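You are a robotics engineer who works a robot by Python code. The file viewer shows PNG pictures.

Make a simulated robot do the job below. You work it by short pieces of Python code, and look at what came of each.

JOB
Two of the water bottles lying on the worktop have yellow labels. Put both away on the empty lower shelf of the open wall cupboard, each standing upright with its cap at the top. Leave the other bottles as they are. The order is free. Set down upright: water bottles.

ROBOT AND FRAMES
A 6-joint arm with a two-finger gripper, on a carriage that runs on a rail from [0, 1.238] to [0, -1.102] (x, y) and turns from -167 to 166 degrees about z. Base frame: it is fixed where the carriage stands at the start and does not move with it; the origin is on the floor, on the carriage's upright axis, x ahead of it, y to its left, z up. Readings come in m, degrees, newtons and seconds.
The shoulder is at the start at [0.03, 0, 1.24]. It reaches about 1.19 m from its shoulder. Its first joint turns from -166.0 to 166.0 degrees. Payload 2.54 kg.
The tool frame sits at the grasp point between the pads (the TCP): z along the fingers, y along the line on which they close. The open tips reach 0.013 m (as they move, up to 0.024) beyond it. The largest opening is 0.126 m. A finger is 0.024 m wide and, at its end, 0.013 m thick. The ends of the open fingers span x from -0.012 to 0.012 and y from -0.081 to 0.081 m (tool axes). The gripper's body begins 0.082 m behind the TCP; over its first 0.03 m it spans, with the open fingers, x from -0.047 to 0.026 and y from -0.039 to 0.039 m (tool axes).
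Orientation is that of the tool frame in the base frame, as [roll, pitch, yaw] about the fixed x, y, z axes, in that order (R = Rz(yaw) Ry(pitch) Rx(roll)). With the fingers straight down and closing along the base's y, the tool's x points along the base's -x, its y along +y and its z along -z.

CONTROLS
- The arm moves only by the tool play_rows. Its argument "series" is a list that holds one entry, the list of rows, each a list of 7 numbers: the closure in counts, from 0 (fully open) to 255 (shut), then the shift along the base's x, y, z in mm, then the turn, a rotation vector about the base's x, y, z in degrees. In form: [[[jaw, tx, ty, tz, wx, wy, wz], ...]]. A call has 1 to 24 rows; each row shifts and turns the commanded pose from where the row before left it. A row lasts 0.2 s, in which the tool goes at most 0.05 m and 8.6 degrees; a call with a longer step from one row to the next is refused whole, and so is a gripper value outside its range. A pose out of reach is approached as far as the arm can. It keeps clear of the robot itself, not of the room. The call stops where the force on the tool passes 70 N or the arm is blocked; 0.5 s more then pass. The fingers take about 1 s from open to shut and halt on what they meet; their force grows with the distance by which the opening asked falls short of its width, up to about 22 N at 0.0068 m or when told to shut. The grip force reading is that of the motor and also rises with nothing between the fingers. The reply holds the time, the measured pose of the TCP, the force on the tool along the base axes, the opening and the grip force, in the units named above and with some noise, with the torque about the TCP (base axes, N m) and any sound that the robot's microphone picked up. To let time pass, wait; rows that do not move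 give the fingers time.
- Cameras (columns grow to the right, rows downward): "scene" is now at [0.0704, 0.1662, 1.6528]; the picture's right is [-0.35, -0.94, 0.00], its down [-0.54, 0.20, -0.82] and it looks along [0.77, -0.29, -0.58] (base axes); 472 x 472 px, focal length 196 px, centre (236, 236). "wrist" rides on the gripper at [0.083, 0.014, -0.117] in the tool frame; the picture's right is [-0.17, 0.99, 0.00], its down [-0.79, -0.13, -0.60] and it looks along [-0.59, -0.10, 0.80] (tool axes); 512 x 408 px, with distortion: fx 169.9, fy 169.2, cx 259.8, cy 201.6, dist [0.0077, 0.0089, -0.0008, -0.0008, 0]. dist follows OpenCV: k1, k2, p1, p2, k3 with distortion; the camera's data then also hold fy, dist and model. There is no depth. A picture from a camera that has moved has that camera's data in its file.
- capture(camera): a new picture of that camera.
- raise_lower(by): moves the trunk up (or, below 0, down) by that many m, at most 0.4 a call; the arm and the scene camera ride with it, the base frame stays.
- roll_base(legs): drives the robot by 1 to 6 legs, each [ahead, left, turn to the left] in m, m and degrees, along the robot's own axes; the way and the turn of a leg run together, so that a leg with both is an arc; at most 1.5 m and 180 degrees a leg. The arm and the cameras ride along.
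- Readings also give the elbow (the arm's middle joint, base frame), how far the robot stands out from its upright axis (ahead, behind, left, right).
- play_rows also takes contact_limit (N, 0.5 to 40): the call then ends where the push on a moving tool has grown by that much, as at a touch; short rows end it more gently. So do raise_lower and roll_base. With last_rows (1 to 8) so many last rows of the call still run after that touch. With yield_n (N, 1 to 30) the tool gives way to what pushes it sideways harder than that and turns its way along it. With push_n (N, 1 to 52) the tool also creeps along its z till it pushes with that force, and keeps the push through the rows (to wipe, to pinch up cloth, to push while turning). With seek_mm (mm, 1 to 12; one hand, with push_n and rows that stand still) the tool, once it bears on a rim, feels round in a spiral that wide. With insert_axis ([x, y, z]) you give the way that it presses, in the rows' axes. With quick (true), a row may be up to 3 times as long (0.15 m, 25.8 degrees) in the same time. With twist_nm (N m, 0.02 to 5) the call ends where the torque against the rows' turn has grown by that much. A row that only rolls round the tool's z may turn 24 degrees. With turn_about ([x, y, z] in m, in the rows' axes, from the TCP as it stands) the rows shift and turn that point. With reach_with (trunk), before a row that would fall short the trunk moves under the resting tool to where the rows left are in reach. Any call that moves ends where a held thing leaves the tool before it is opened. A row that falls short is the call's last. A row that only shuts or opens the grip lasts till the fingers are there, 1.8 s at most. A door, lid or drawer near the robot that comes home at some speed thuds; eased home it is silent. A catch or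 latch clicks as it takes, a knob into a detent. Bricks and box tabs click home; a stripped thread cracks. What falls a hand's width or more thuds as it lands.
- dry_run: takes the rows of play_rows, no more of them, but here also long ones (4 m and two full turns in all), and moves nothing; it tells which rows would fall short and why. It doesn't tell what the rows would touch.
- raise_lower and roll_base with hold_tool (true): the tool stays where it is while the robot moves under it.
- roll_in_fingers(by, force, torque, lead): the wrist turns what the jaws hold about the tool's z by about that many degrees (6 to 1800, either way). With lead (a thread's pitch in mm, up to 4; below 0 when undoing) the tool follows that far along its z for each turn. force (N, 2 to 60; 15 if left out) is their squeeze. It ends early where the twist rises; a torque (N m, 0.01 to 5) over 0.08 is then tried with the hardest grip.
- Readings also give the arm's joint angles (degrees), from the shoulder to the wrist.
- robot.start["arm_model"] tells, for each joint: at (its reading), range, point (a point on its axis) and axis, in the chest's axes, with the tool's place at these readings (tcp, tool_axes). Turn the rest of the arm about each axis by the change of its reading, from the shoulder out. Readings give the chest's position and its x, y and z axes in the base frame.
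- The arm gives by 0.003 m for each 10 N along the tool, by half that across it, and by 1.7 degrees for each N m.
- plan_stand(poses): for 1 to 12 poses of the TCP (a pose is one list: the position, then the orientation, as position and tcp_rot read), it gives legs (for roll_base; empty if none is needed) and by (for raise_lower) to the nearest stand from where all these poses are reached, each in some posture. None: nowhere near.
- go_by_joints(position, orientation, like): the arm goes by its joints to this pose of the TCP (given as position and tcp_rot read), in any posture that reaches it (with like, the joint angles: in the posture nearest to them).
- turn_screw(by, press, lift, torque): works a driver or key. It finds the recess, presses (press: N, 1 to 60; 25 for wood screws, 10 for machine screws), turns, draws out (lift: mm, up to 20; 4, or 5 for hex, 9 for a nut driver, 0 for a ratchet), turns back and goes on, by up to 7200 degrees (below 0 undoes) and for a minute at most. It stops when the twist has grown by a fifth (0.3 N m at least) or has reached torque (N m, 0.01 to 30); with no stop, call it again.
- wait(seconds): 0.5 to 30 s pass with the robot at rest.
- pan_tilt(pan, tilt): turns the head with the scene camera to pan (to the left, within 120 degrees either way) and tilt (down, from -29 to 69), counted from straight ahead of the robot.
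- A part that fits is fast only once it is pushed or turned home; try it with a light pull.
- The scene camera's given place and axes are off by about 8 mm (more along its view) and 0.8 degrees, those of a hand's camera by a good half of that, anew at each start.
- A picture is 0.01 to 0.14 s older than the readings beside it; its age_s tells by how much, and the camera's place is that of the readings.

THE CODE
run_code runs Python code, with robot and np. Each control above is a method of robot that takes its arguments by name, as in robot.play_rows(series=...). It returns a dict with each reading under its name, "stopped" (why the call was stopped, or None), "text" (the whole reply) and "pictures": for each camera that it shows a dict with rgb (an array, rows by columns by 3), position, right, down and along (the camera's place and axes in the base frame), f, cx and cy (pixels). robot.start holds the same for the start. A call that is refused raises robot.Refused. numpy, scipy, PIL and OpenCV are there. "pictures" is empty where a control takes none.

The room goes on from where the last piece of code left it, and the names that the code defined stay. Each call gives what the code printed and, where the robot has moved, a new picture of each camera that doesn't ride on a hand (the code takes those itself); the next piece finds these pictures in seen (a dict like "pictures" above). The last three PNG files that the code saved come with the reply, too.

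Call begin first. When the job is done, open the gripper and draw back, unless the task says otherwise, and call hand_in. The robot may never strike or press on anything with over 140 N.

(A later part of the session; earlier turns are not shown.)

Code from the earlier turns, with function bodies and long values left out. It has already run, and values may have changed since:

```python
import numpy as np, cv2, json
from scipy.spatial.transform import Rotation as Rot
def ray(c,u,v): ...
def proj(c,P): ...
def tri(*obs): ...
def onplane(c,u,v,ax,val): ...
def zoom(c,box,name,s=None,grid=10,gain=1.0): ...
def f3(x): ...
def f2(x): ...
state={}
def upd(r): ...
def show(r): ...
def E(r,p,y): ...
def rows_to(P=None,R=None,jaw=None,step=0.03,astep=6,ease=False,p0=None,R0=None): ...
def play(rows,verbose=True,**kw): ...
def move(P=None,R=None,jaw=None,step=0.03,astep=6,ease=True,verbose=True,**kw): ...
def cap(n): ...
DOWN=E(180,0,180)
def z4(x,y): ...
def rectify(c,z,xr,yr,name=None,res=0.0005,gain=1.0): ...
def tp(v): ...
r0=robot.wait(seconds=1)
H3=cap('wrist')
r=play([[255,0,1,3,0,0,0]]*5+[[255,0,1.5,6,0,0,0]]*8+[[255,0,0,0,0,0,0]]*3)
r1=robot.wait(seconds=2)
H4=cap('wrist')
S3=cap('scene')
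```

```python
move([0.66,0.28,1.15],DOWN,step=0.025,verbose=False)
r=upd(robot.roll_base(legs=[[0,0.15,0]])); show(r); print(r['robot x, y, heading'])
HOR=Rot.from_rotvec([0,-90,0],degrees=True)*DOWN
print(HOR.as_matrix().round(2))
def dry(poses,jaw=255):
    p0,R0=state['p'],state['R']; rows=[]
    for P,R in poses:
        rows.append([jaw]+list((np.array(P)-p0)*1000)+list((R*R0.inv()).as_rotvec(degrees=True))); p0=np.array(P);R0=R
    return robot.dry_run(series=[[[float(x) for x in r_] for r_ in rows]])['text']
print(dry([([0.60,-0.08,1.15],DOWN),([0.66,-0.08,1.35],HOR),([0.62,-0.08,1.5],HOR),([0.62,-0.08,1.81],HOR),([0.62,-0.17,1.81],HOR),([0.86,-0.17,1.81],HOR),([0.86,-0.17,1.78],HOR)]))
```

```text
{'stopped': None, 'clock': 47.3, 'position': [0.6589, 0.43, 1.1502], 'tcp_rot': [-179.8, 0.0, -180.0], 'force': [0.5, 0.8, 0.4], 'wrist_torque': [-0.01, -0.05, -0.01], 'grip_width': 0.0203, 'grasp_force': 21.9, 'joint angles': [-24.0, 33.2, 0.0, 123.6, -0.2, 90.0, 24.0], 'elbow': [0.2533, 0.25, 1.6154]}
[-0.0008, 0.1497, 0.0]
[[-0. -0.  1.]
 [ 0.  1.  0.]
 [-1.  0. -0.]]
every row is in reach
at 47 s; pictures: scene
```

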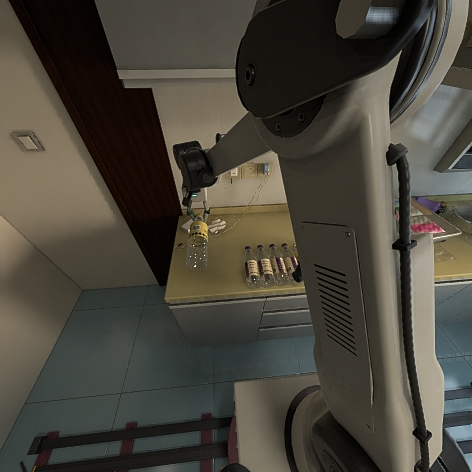

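```python
move([0.62,-0.05,1.2],DOWN,step=0.03)
move([0.66,-0.05,1.35],HOR,step=0.03,astep=4)
robot.pan_tilt(pan=-25,tilt=20)
S4=cap('scene'); H5=cap('wrist')
zoom(S4,(0,0,472,472),'a.png',s=3,grid=20,gain=1.4)
zoom(H5,(0,0,512,408),'b.png',s=2,grid=20)
```

```text
{'stopped': None, 'clock': 51.7, 'position': [0.6209, -0.0497, 1.2009], 'tcp_rot': [-179.8, 0.0, -180.0], 'force': [0.5, 0.2, 0.4], 'wrist_torque': [-0.02, -0.04, 0.02], 'grip_width': 0.0203, 'grasp_force': 21.7, 'joint angles': [18.7, 22.7, 0.0, 121.9, -0.1, 89.8, -18.7], 'elbow': [0.1916, 0.0962, 1.6544]}
  >> joints allow a turn about the tool's z of: [190.0, -150.0]
{'stopped': None, 'clock': 57.8, 'position': [0.6602, -0.0499, 1.348], 'tcp_rot': [-118.1, 90.0, -118.0], 'force': [0.7, 0.4, -0.5], 'wrist_torque': [0.01, 0.01, 0.03], 'grip_width': 0.0203, 'grasp_force': 21.7, 'joint angles': [27.0, 12.1, 0.0, 143.0, 90.1, 27.1, -90.0], 'elbow': [0.112, 0.106, 1.6784]}
  >> joints allow a turn about the tool's z of: [260.0, -80.0]
at 59 s; pictures: scene, a.png, b.png
```

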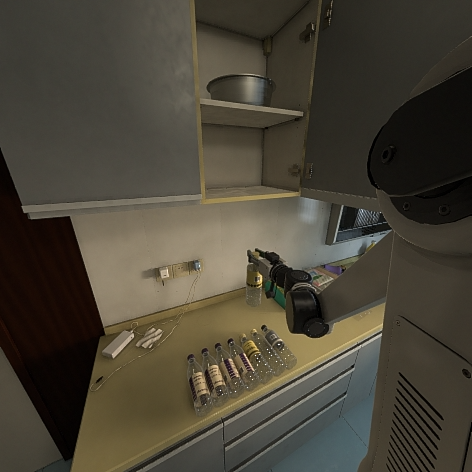

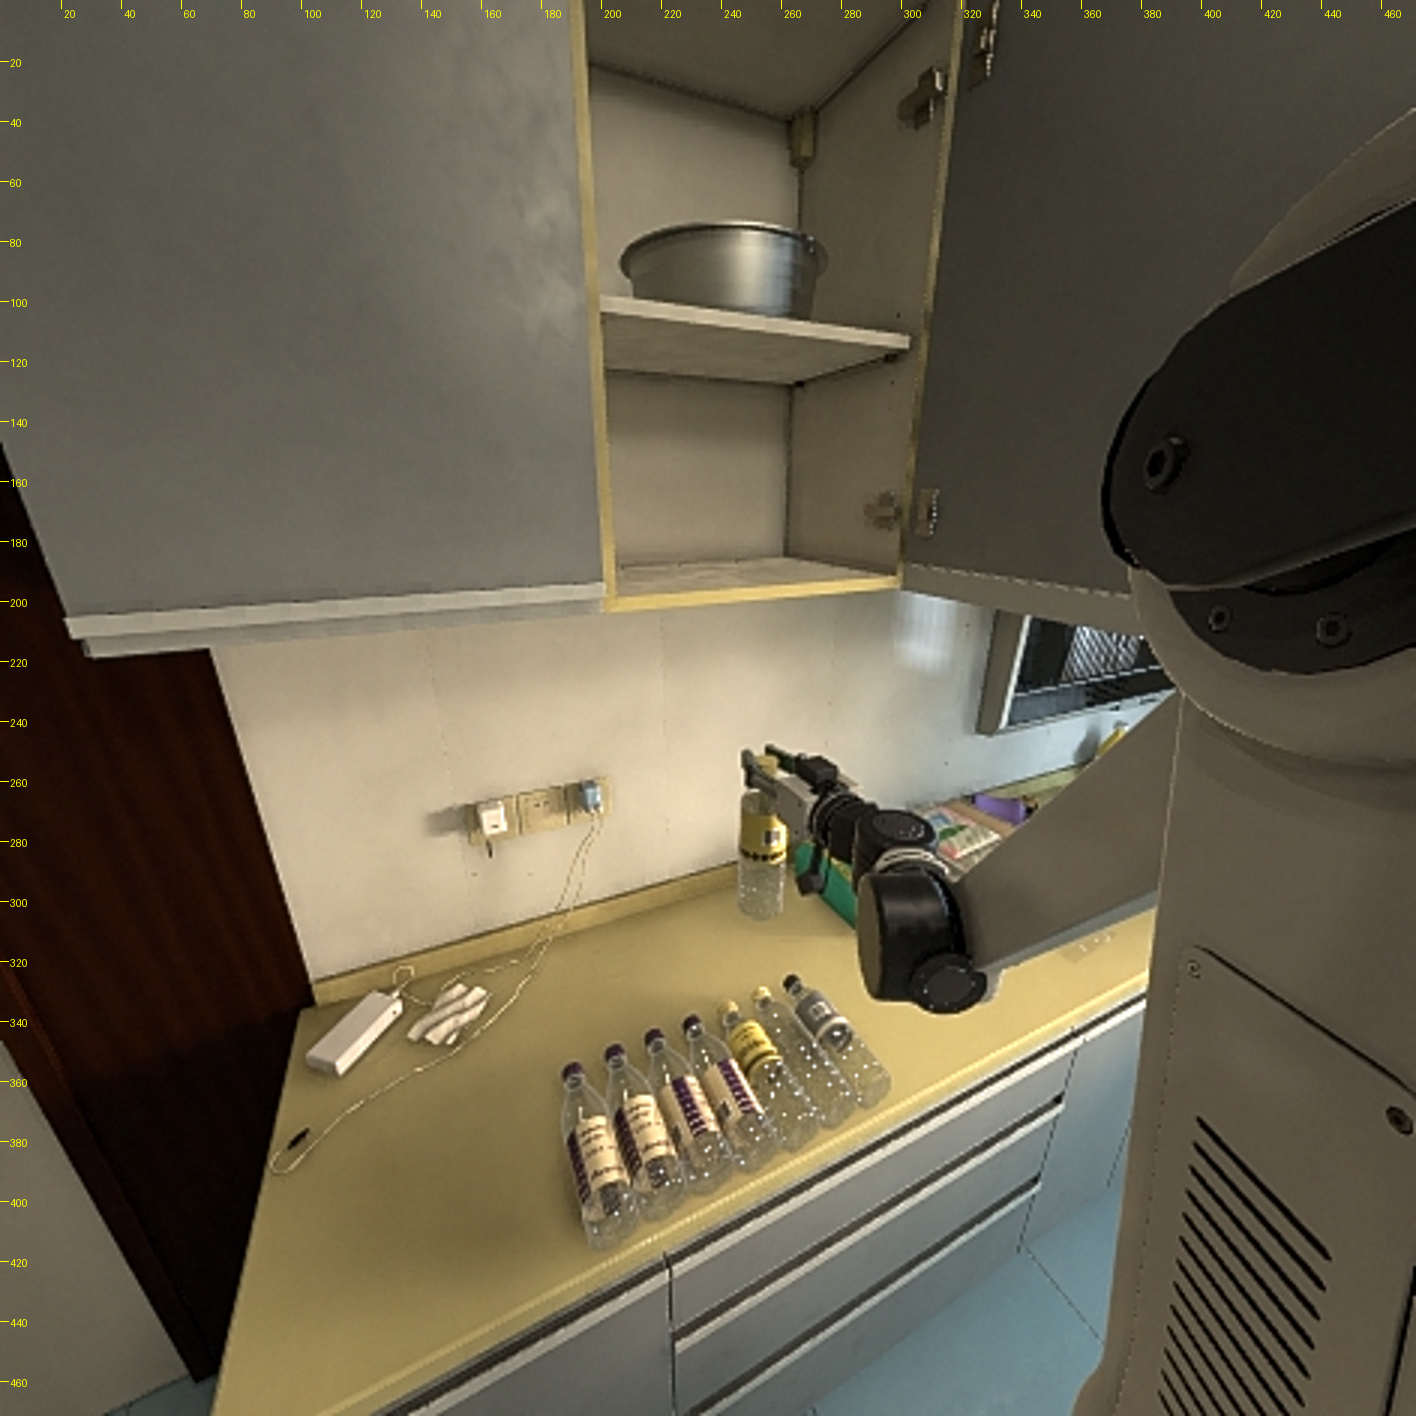

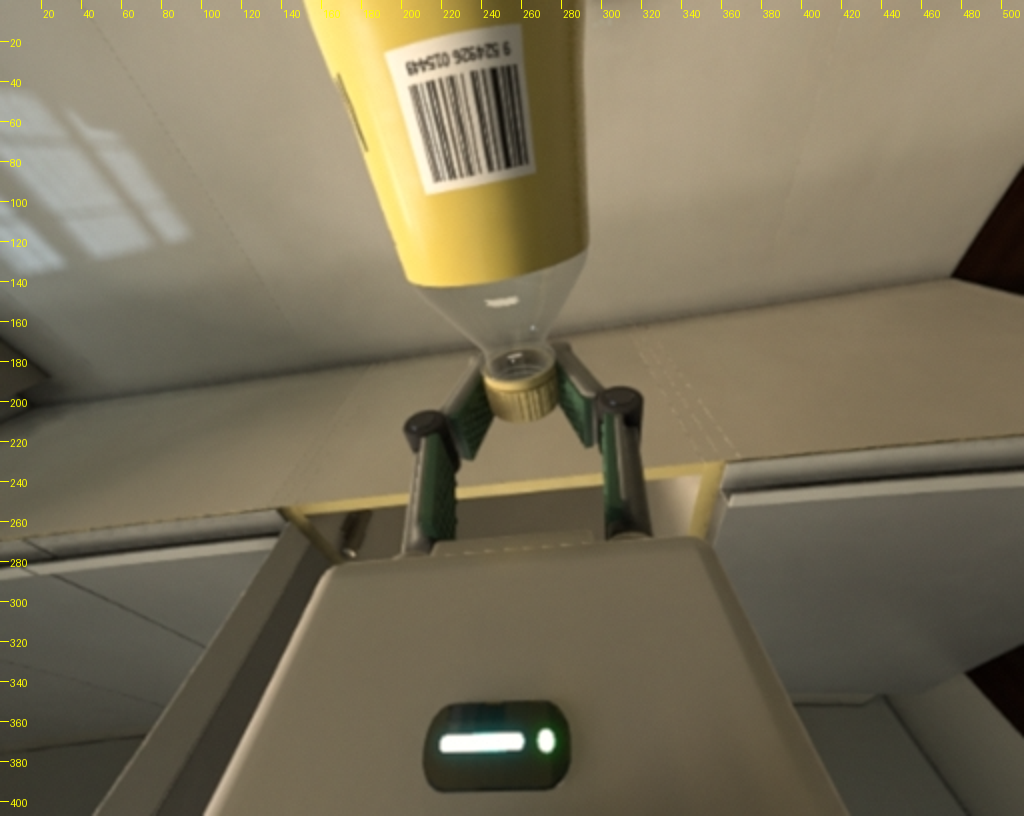

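```python
CV=[H5]
for P in ([0.62,-0.06,1.6],[0.62,-0.10,1.80]):
    move(P,HOR,step=0.025)
    robot.wait(seconds=0.5)
    CV.append(cap('wrist'))
robot.pan_tilt(pan=-28,tilt=0)
S5=cap('scene')
zoom(CV[1],(0,0,512,408),'a.png',s=3,grid=20,gain=1.3)
zoom(CV[2],(0,0,512,408),'b.png',s=3,grid=20,gain=1.3)
zoom(S5,(150,130,350,330),'c.png',s=6,grid=10,gain=1.6)
```

```text
{'stopped': None, 'clock': 62.1, 'position': [0.619, -0.0612, 1.6012], 'tcp_rot': [38.4, 89.9, 38.4], 'force': [0.0, 0.1, -0.6], 'wrist_torque': [-0.02, 0.02, 0.01], 'grip_width': 0.0203, 'grasp_force': 21.3, 'joint angles': [30.8, -12.1, 0.0, 100.8, 90.1, 30.8, -90.0], 'elbow': [-0.0512, 0.198, 1.6781]}
  >> joints allow a turn about the tool's z of: [260.0, -80.0]
{'stopped': None, 'clock': 65.3, 'position': [0.6208, -0.0999, 1.8004], 'tcp_rot': [48.1, 89.9, 48.1], 'force': [0.4, 0.9, 0.2], 'wrist_torque': [0.0, 0.0, -0.01], 'grip_width': 0.0203, 'grasp_force': 21.6, 'joint angles': [35.1, -8.0, 0.0, 73.6, 90.1, 35.2, -90.0], 'elbow': [-0.0207, 0.1878, 1.6813]}
  >> joints allow a turn about the tool's z of: [260.0, -80.0]
at 67 s; pictures: scene, a.png, b.png, c.png
```

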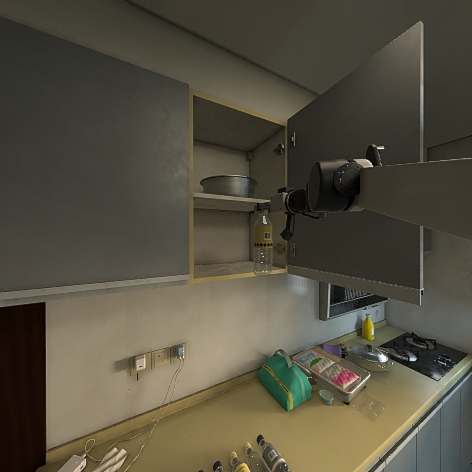

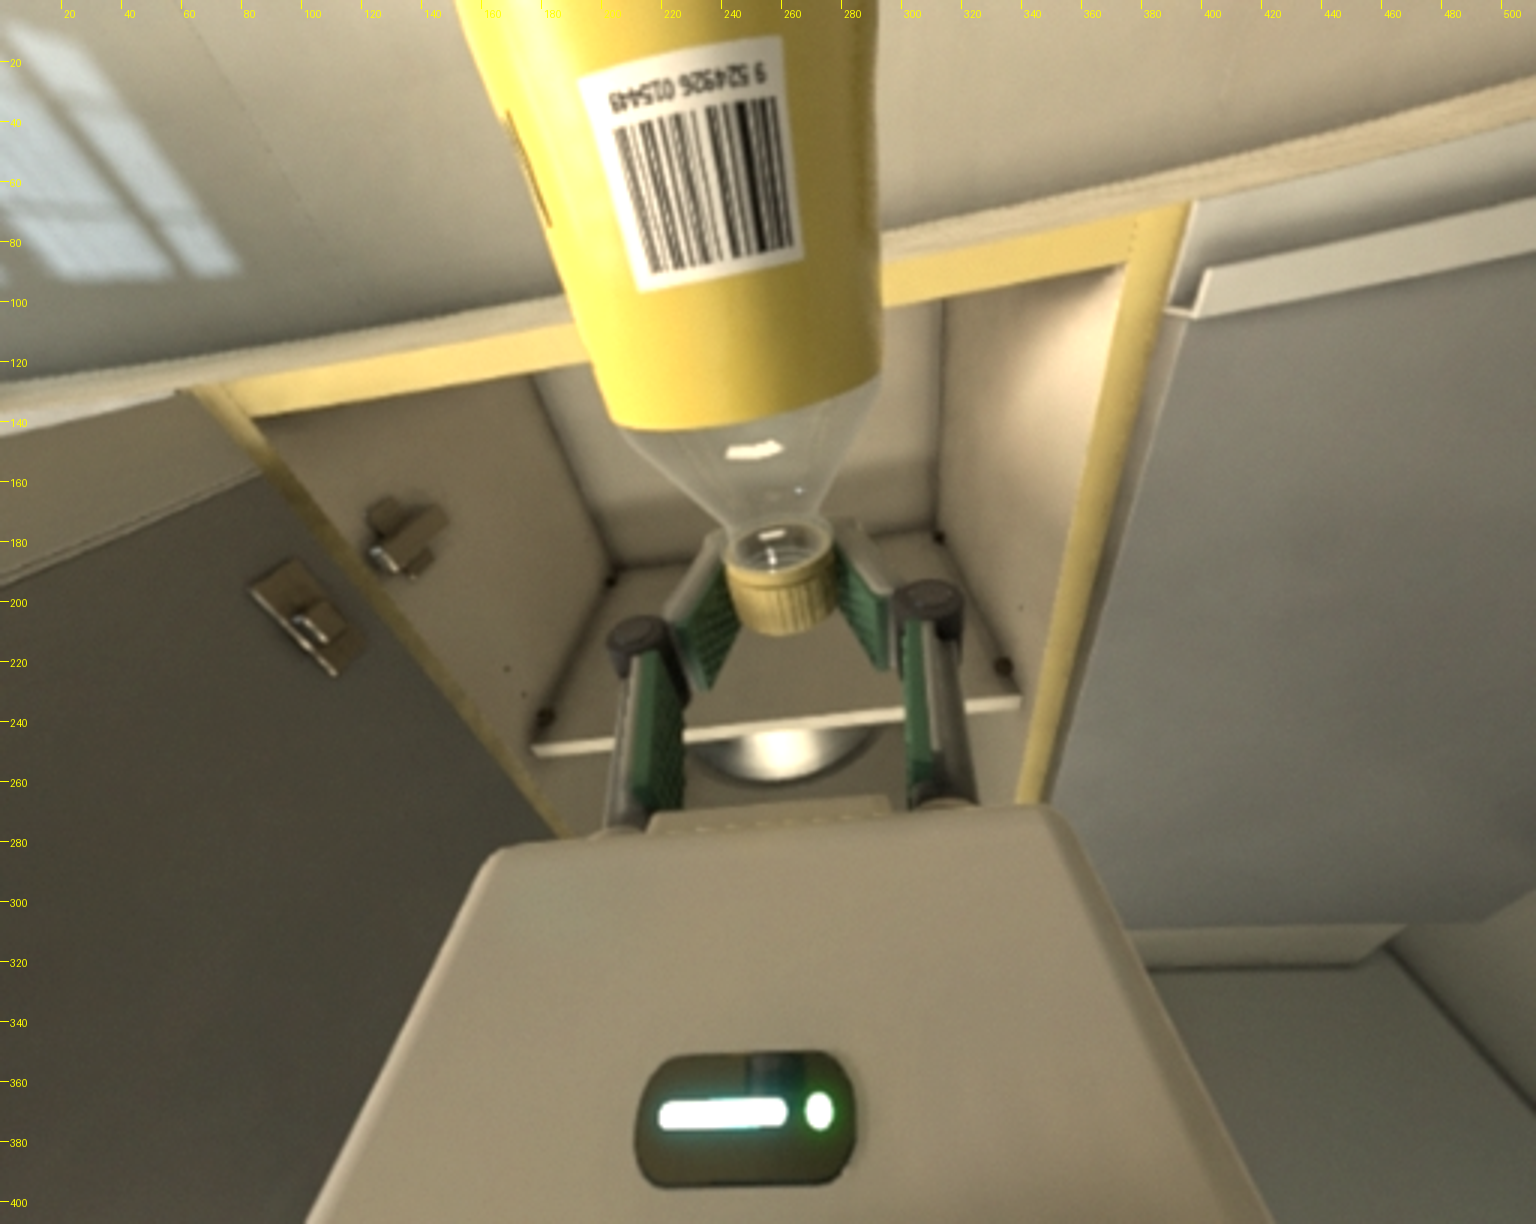

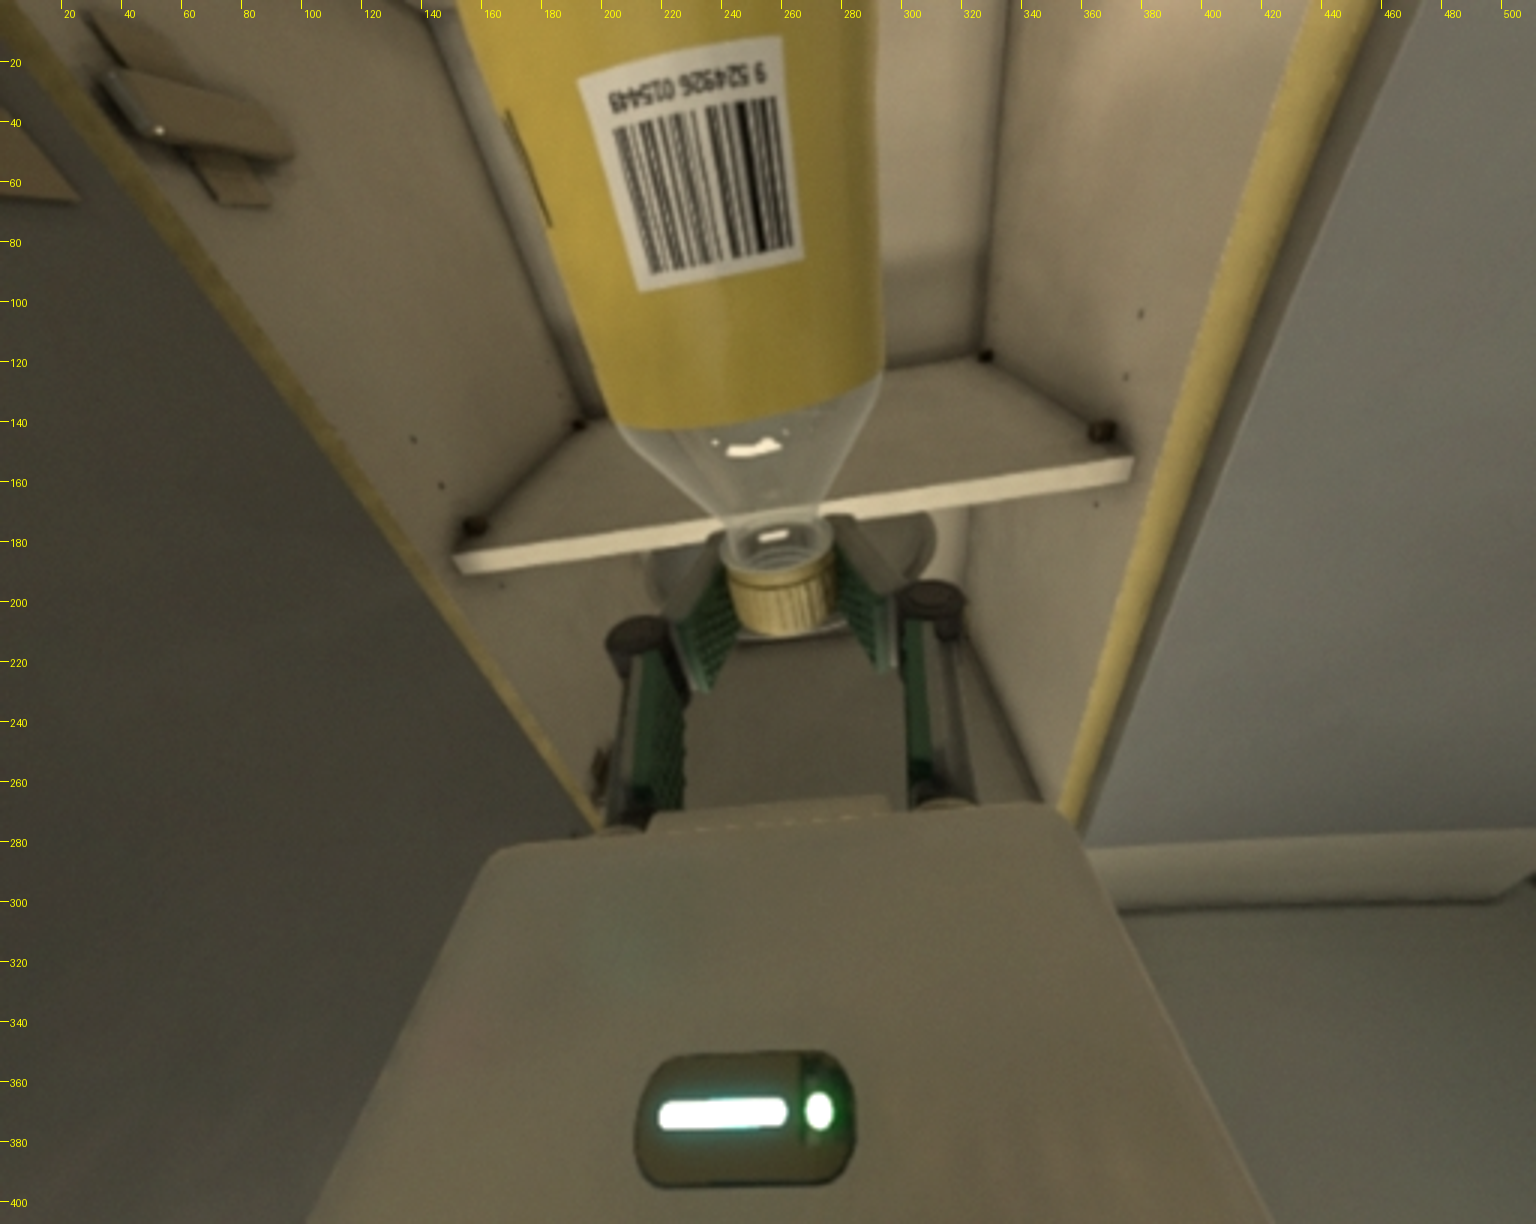

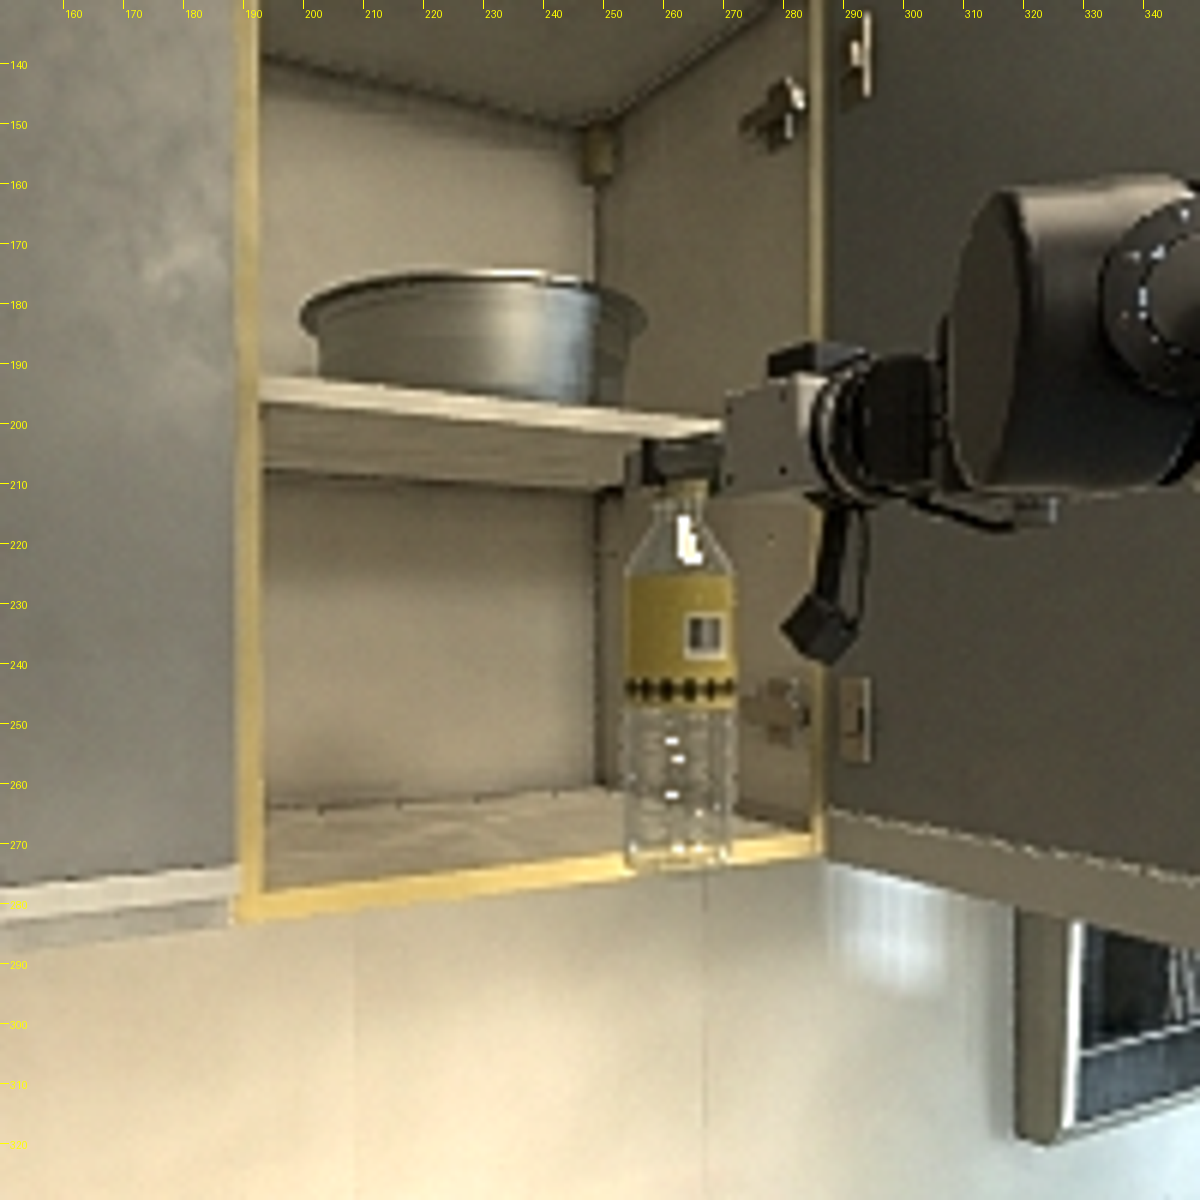

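```python
A,B,C=CV
def z6(x,y): return (150+(x+.5)/6-.5,130+(y+.5)/6-.5)
print('shelf FL low',tri((B,f3(1020),f3(696)),(C,f3(1133),f3(456))))
print('shelf FR low',tri((B,f3(531),f3(745)),(C,f3(453),f3(553))))
print('peg FL',tri((B,f3(1003),f3(665)),(C,f3(1102),f3(431))))
print('peg BL',tri((B,f3(938),f3(537)),(C,f3(986),f3(356))))
print('peg FR',tri((B,f3(546),f3(717)),(C,f3(475),f3(525))))
print('peg BR',tri((B,f3(612),f3(580)),(C,f3(578),f3(425))))
print('floor FL',tri((B,f3(1126),f3(263)),(A,f2(702),f2(475))), tri((B,f3(1126),f3(263)),(S5,*z6(264,897))))
print('floor FR',tri((B,f3(254),f3(417)),(A,f2(303),f2(513))), tri((B,f3(254),f3(417)),(S5,*z6(812,835))))
# bottle axis in the tool frame from its silhouettes in the wrist picture
def axis_from_sil(c,L1,L2,rad=0.0315):
    ns=[]
    for (a,b) in (L1,L2):
        o,d1=ray(c,*a);_,d2=ray(c,*b);n=np.cross(d1,d2);ns.append(n/np.linalg.norm(n))
    ax=np.cross(*ns);ax/=np.linalg.norm(ax)
    return ax
ax=axis_from_sil(B,((f3(456),f3(5)),(f3(597),f3(370))),((f3(878),f3(5)),(f3(882),f3(360))))
print('axis',ax, np.degrees(np.arcsin(ax[:2])))
print('bottle base',onplane(S5,*z6(678,866),0,0.625),'label top',onplane(S5,*z6(680,577),0,0.625), proj(S5,[state['p']+[0.005,0,0],state['p']+[0.005,0,-0.22]]))
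```

```text
shelf FL low (array([0.7937, 0.096 , 1.8561]), [0.0009, 0.0009])
shelf FR low (array([ 0.7994, -0.3321,  1.8537]), [0.0014, 0.0014])
peg FL (array([0.8261, 0.0934, 1.8514]), [0.0012, 0.0012])
peg BL (array([1.0512, 0.0934, 1.8503]), [0.0018, 0.0018])
peg FR (array([ 0.8255, -0.3255,  1.8472]), [0.0008, 0.0008])
peg BR (array([ 1.0605, -0.3278,  1.8496]), [0.0003, 0.0003])
floor FL (array([0.7757, 0.1009, 1.5568]), [0.0008, 0.0008]) (array([0.7785, 0.1015, 1.5574]), [0.0003, 0.0003])
floor FR (array([ 0.7832, -0.3371,  1.5543]), [0.0016, 0.0016]) (array([ 0.8033, -0.3583,  1.5568]), [0.002, 0.002])
axis [ 0.09476685 -0.0142787   0.99539709] [ 5.43790086 -0.81813686]
bottle base [ 0.625  -0.0985  1.5847] label top [ 0.625  -0.0999  1.752 ] [[262.76658044 211.84347475]
 [262.77955215 275.05895252]]
at 67 s; pictures: none, as the robot has not moved
```

```python
move([0.72,-0.185,1.793],HOR,step=0.02)
r=move([0.80,-0.185,1.793],HOR,step=0.01,contact_limit=3)
S6=cap('scene'); H6=cap('wrist')
zoom(S6,(190,160,330,300),'a.png',s=8,grid=10,gain=1.8)
zoom(H6,(0,0,512,408),'b.png',s=2,grid=20,gain=1.3)
```

```text
{'stopped': None, 'clock': 69.3, 'position': [0.7196, -0.1858, 1.7913], 'tcp_rot': [42.0, 90.0, 41.8], 'force': [-0.8, 0.4, -0.9], 'wrist_torque': [0.02, 0.0, 0.02], 'grip_width': 0.0203, 'grasp_force': 22.1, 'joint angles': [36.4, 8.5, 0.0, 74.7, 90.1, 36.5, -90.0], 'elbow': [0.084, 0.1107, 1.6807]}
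  >> joints allow a turn about the tool's z of: [260.0, -80.0]
{'stopped': None, 'clock': 73.2, 'position': [0.8005, -0.1838, 1.7935], 'tcp_rot': [40.5, 89.9, 40.6], 'force': [-0.3, 0.3, -0.1], 'wrist_torque': [0.04, 0.01, -0.01], 'grip_width': 0.0203, 'grasp_force': 22.3, 'joint angles': [32.0, 17.8, 0.0, 72.1, 90.1, 32.1, -90.1], 'elbow': [0.1475, 0.0781, 1.6657]}
  >> joints allow a turn about the tool's z of: [260.0, -80.0]
at 73 s; pictures: scene, a.png, b.png
```

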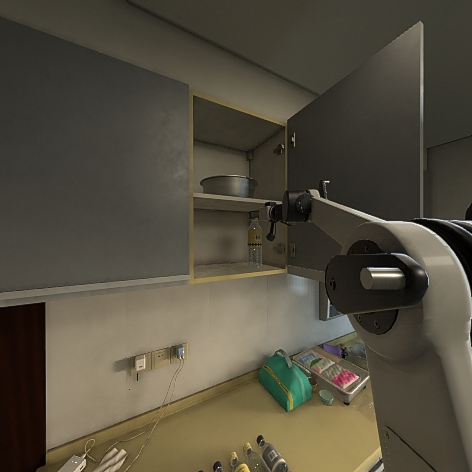

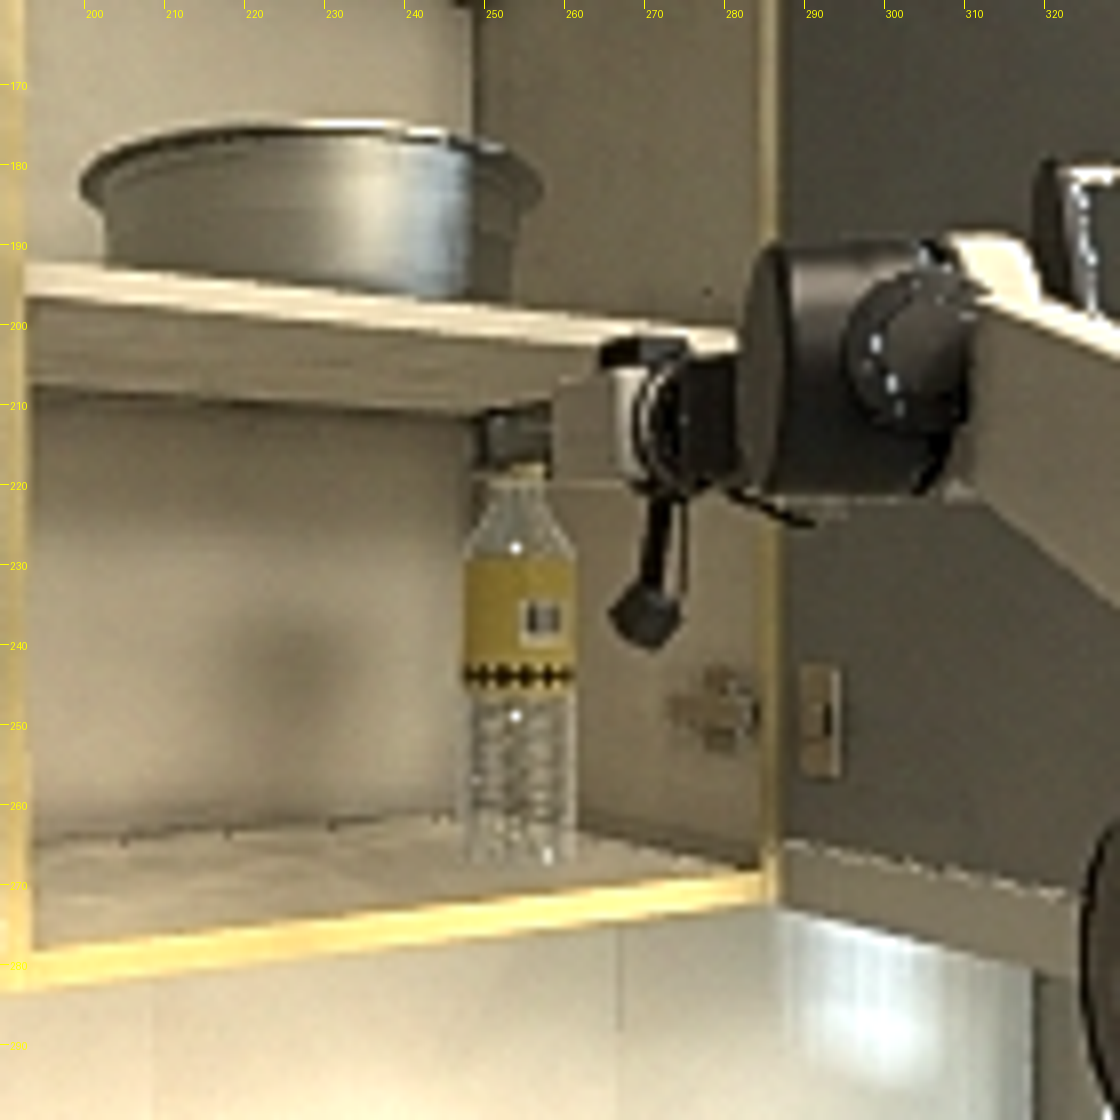

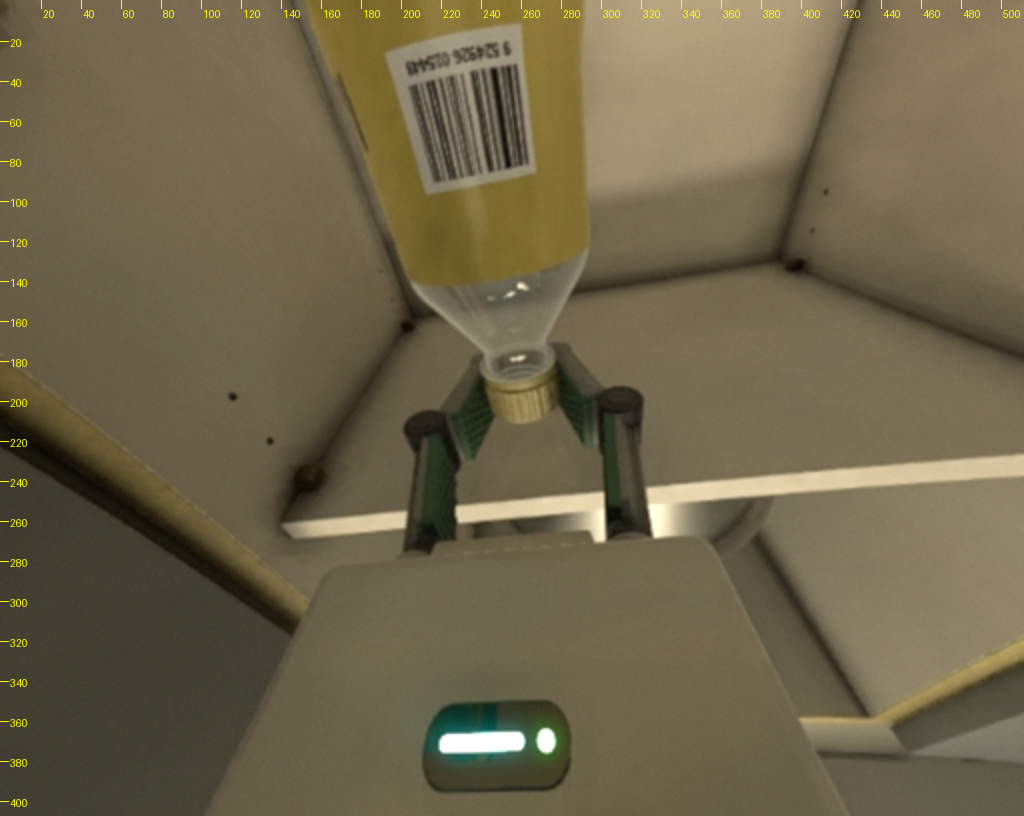

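```python
r=move([0.865,-0.185,1.789],HOR,step=0.01,contact_limit=3)
def meanF(s=1.0):
    r=upd(robot.wait(seconds=s)); return r.get('mean force'), r['wrist_torque'], r['position']
print(meanF())
r=play([[255,0,0,-1,0,0,0]]*24,contact_limit=2)
print(meanF())
S7=cap('scene'); H7=cap('wrist')
zoom(S7,(190,160,330,300),'a.png',s=8,grid=10,gain=1.8)
zoom(H7,(0,0,512,408),'b.png',s=2,grid=20,gain=1.3)
```

```text
{'stopped': None, 'clock': 76.5, 'position': [0.8641, -0.1844, 1.789], 'tcp_rot': [42.7, 89.8, 42.6], 'force': [-0.1, -0.9, -0.5], 'wrist_torque': [0.01, 0.0, -0.03], 'grip_width': 0.0203, 'grasp_force': 21.4, 'joint angles': [29.2, 26.7, 0.0, 68.8, 90.1, 29.3, -90.1], 'elbow': [0.2066, 0.047, 1.6388]}
  >> joints allow a turn about the tool's z of: [260.0, -80.0]
([-0.09, -0.24, -0.25], [-0.01, -0.02, -0.01], [0.8642, -0.1842, 1.789])
{'stopped': "stopped in row 12: the force on the tool changed by as much as was asked; the commanded pose now lies on the row's line, as far along as the tool got", 'clock': 80.4, 'position': [0.8643, -0.1851, 1.7788], 'tcp_rot': [-145.6, 90.0, -145.6], 'force': [0.5, 0.2, -0.3], 'wrist_torque': [0.01, 0.01, 0.03], 'grip_width': 0.0203, 'grasp_force': 22.1, 'joint angles': [29.2, 26.1, 0.0, 70.6, 90.2, 29.3, -90.1], 'elbow': [0.202, 0.0544, 1.6415]}
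  >> joints allow a turn about the tool's z of: [260.0, -80.0]
  >> stopped in row 12: the force on the tool changed by as much as was asked; the commanded pose now lies on the row's line, as far along as the tool got
([0.17, 0.13, 0.3], [-0.01, 0.02, 0.0], [0.8643, -0.1851, 1.7788])
at 81 s; pictures: scene, a.png, b.png
```

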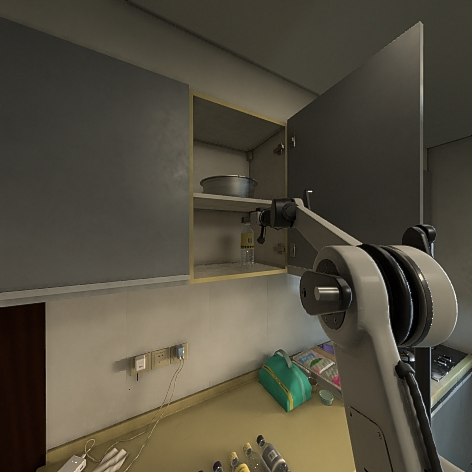

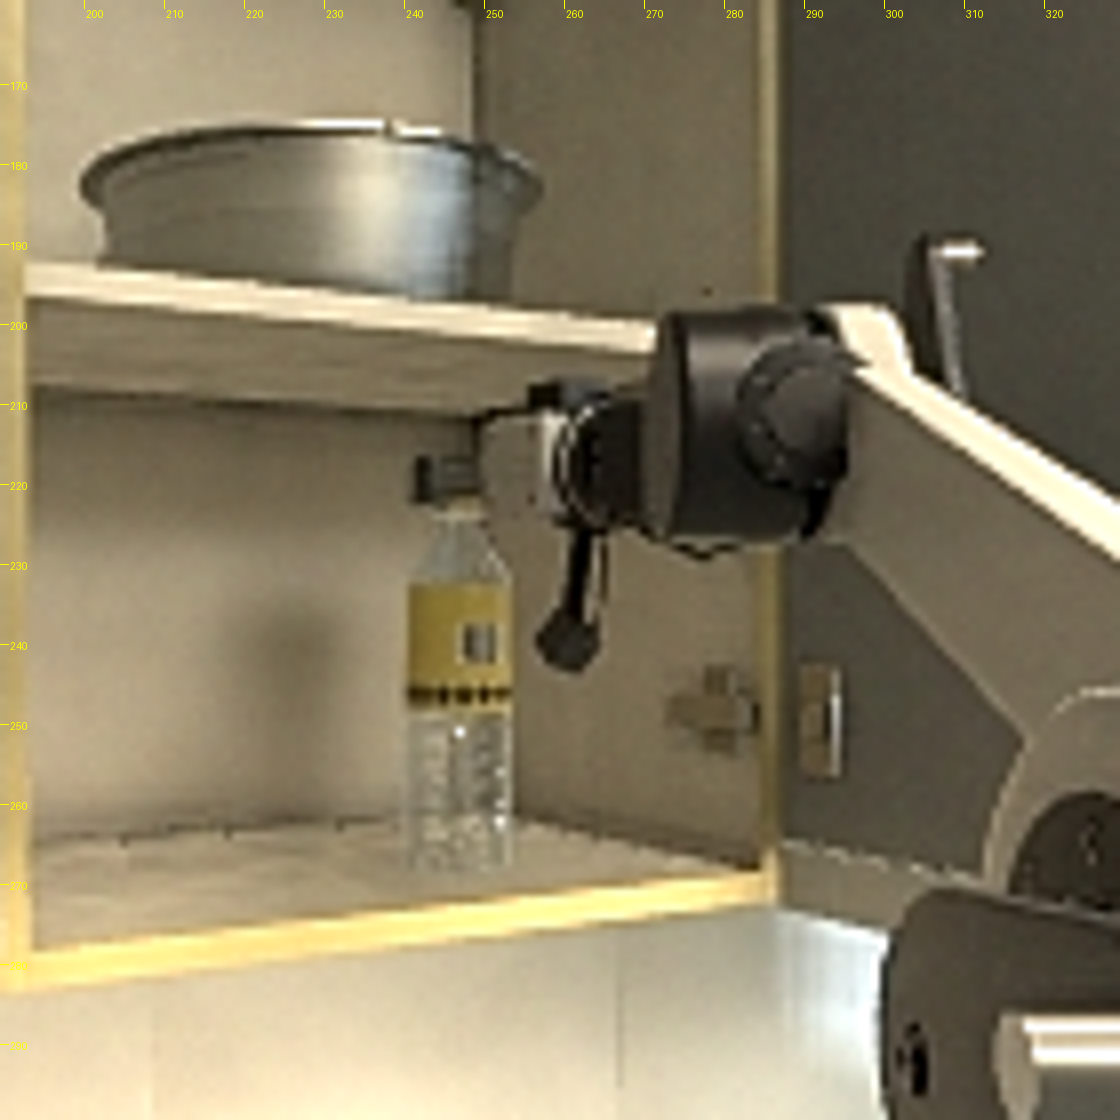

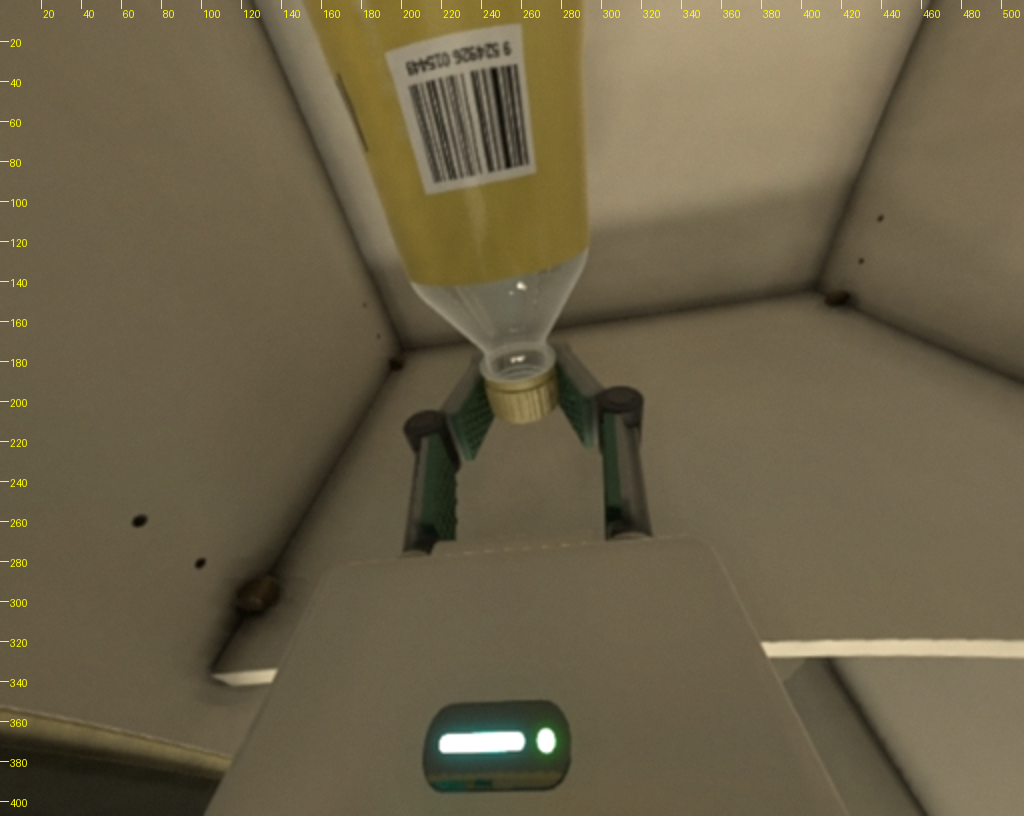

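```python
r=play([[255,0,0,-0.4,0,0,0]]+[[255,0,0,0,0,0,0]]*2,verbose=False)
F=meanF(1.5); print(F)
if F[0][2]>0.5:
    r=play([[j,0,0,0,0,0,0] for j in (228,220,212,204,196,188,180,170,155,140,120,120)])
    print(meanF(1.5))
S8=cap('scene'); H8=cap('wrist')
zoom(S8,(190,160,330,300),'a.png',s=8,grid=10,gain=1.8)
zoom(H8,(0,0,512,408),'b.png',s=2,grid=20,gain=1.3)
```

```text
([0.07, 0.19, 0.1], [-0.01, -0.01, -0.04], [0.8643, -0.1851, 1.7788])
at 84 s; pictures: scene, a.png, b.png
```

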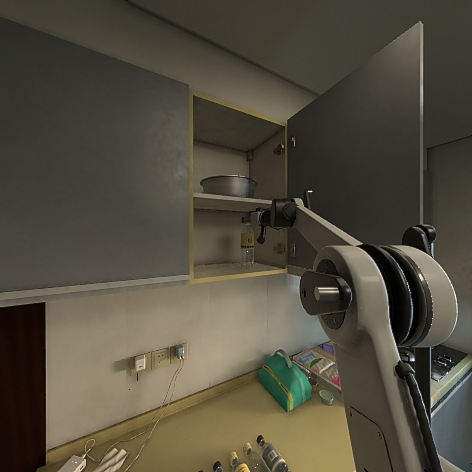

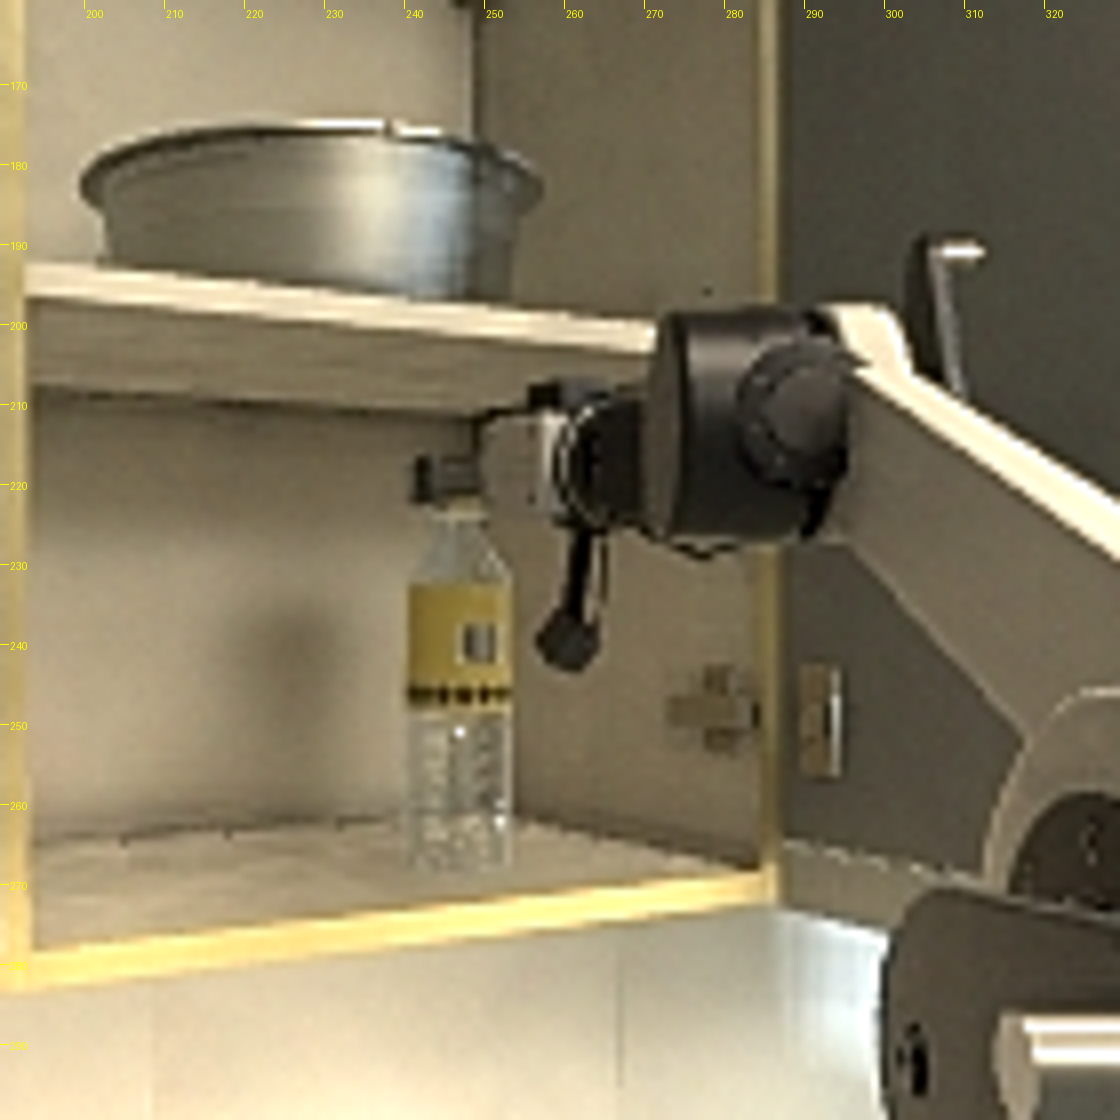

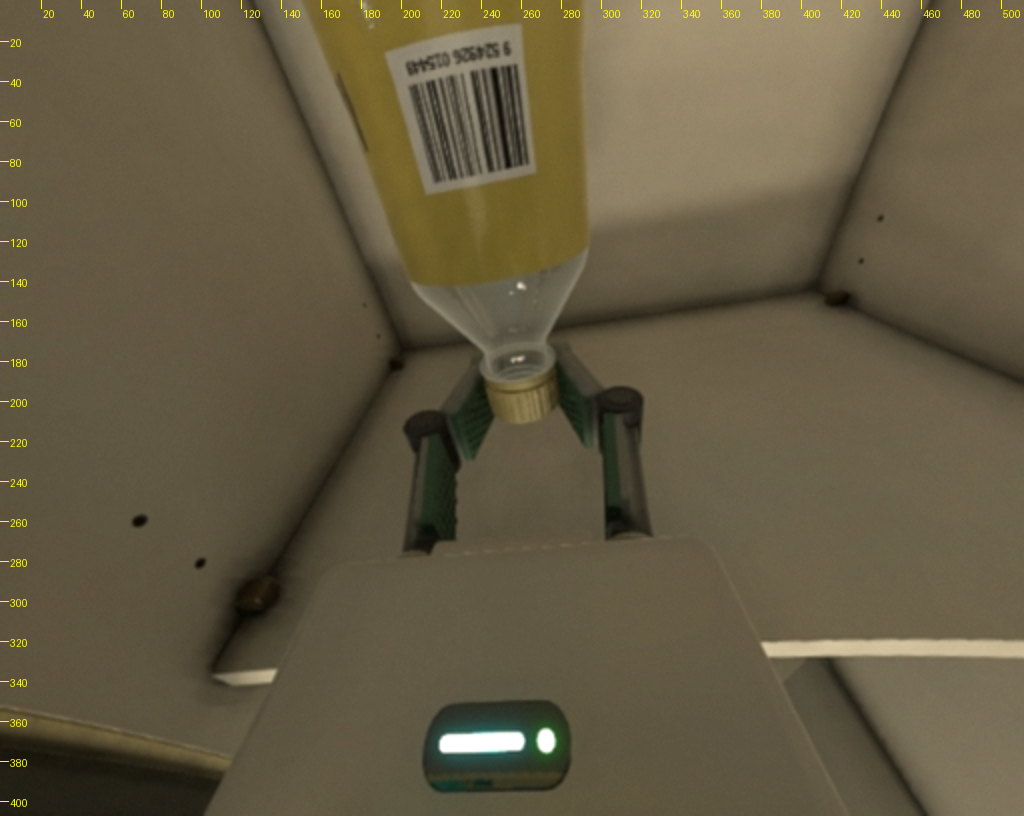

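```python
def seat(maxn=5):
    for i in range(maxn):
        play([[255,0,0,-0.7,0,0,0]]+[[255,0,0,0,0,0,0]]*2,verbose=False)
        F=meanF(1.0); print(F)
        if F[0][2]>0.7: return True
    return False
ok=seat()
if ok:
    r=play([[j,0,0,0,0,0,0] for j in (228,220,212,204,196,188,180,170,155,140,120,120)])
    print(meanF(1.5))
S8=cap('scene'); H8=cap('wrist')
zoom(S8,(190,160,330,300),'a.png',s=8,grid=10,gain=1.8)
zoom(H8,(0,0,512,408),'b.png',s=2,grid=20,gain=1.3)
```

```text
([0.55, -0.23, 3.43], [-0.03, 0.0, 0.03], [0.864, -0.185, 1.7787])
{'stopped': None, 'clock': 89.3, 'position': [0.8642, -0.1843, 1.7779], 'tcp_rot': [-101.6, 89.7, -101.7], 'force': [0.3, -0.1, -0.3], 'wrist_torque': [0.0, 0.02, 0.04], 'grip_width': 0.0651, 'grasp_force': 0.2, 'joint angles': [29.2, 26.0, 0.0, 70.7, 89.9, 29.3, -90.2], 'elbow': [0.2012, 0.056, 1.6425]}
  >> mean force: [0.13, -0.11, 0.55]
  >> joints allow a turn about the tool's z of: [260.0, -80.0]
([-0.04, -0.14, 0.01], [-0.02, -0.01, 0.02], [0.8642, -0.1843, 1.7779])
at 91 s; pictures: scene, a.png, b.png
```

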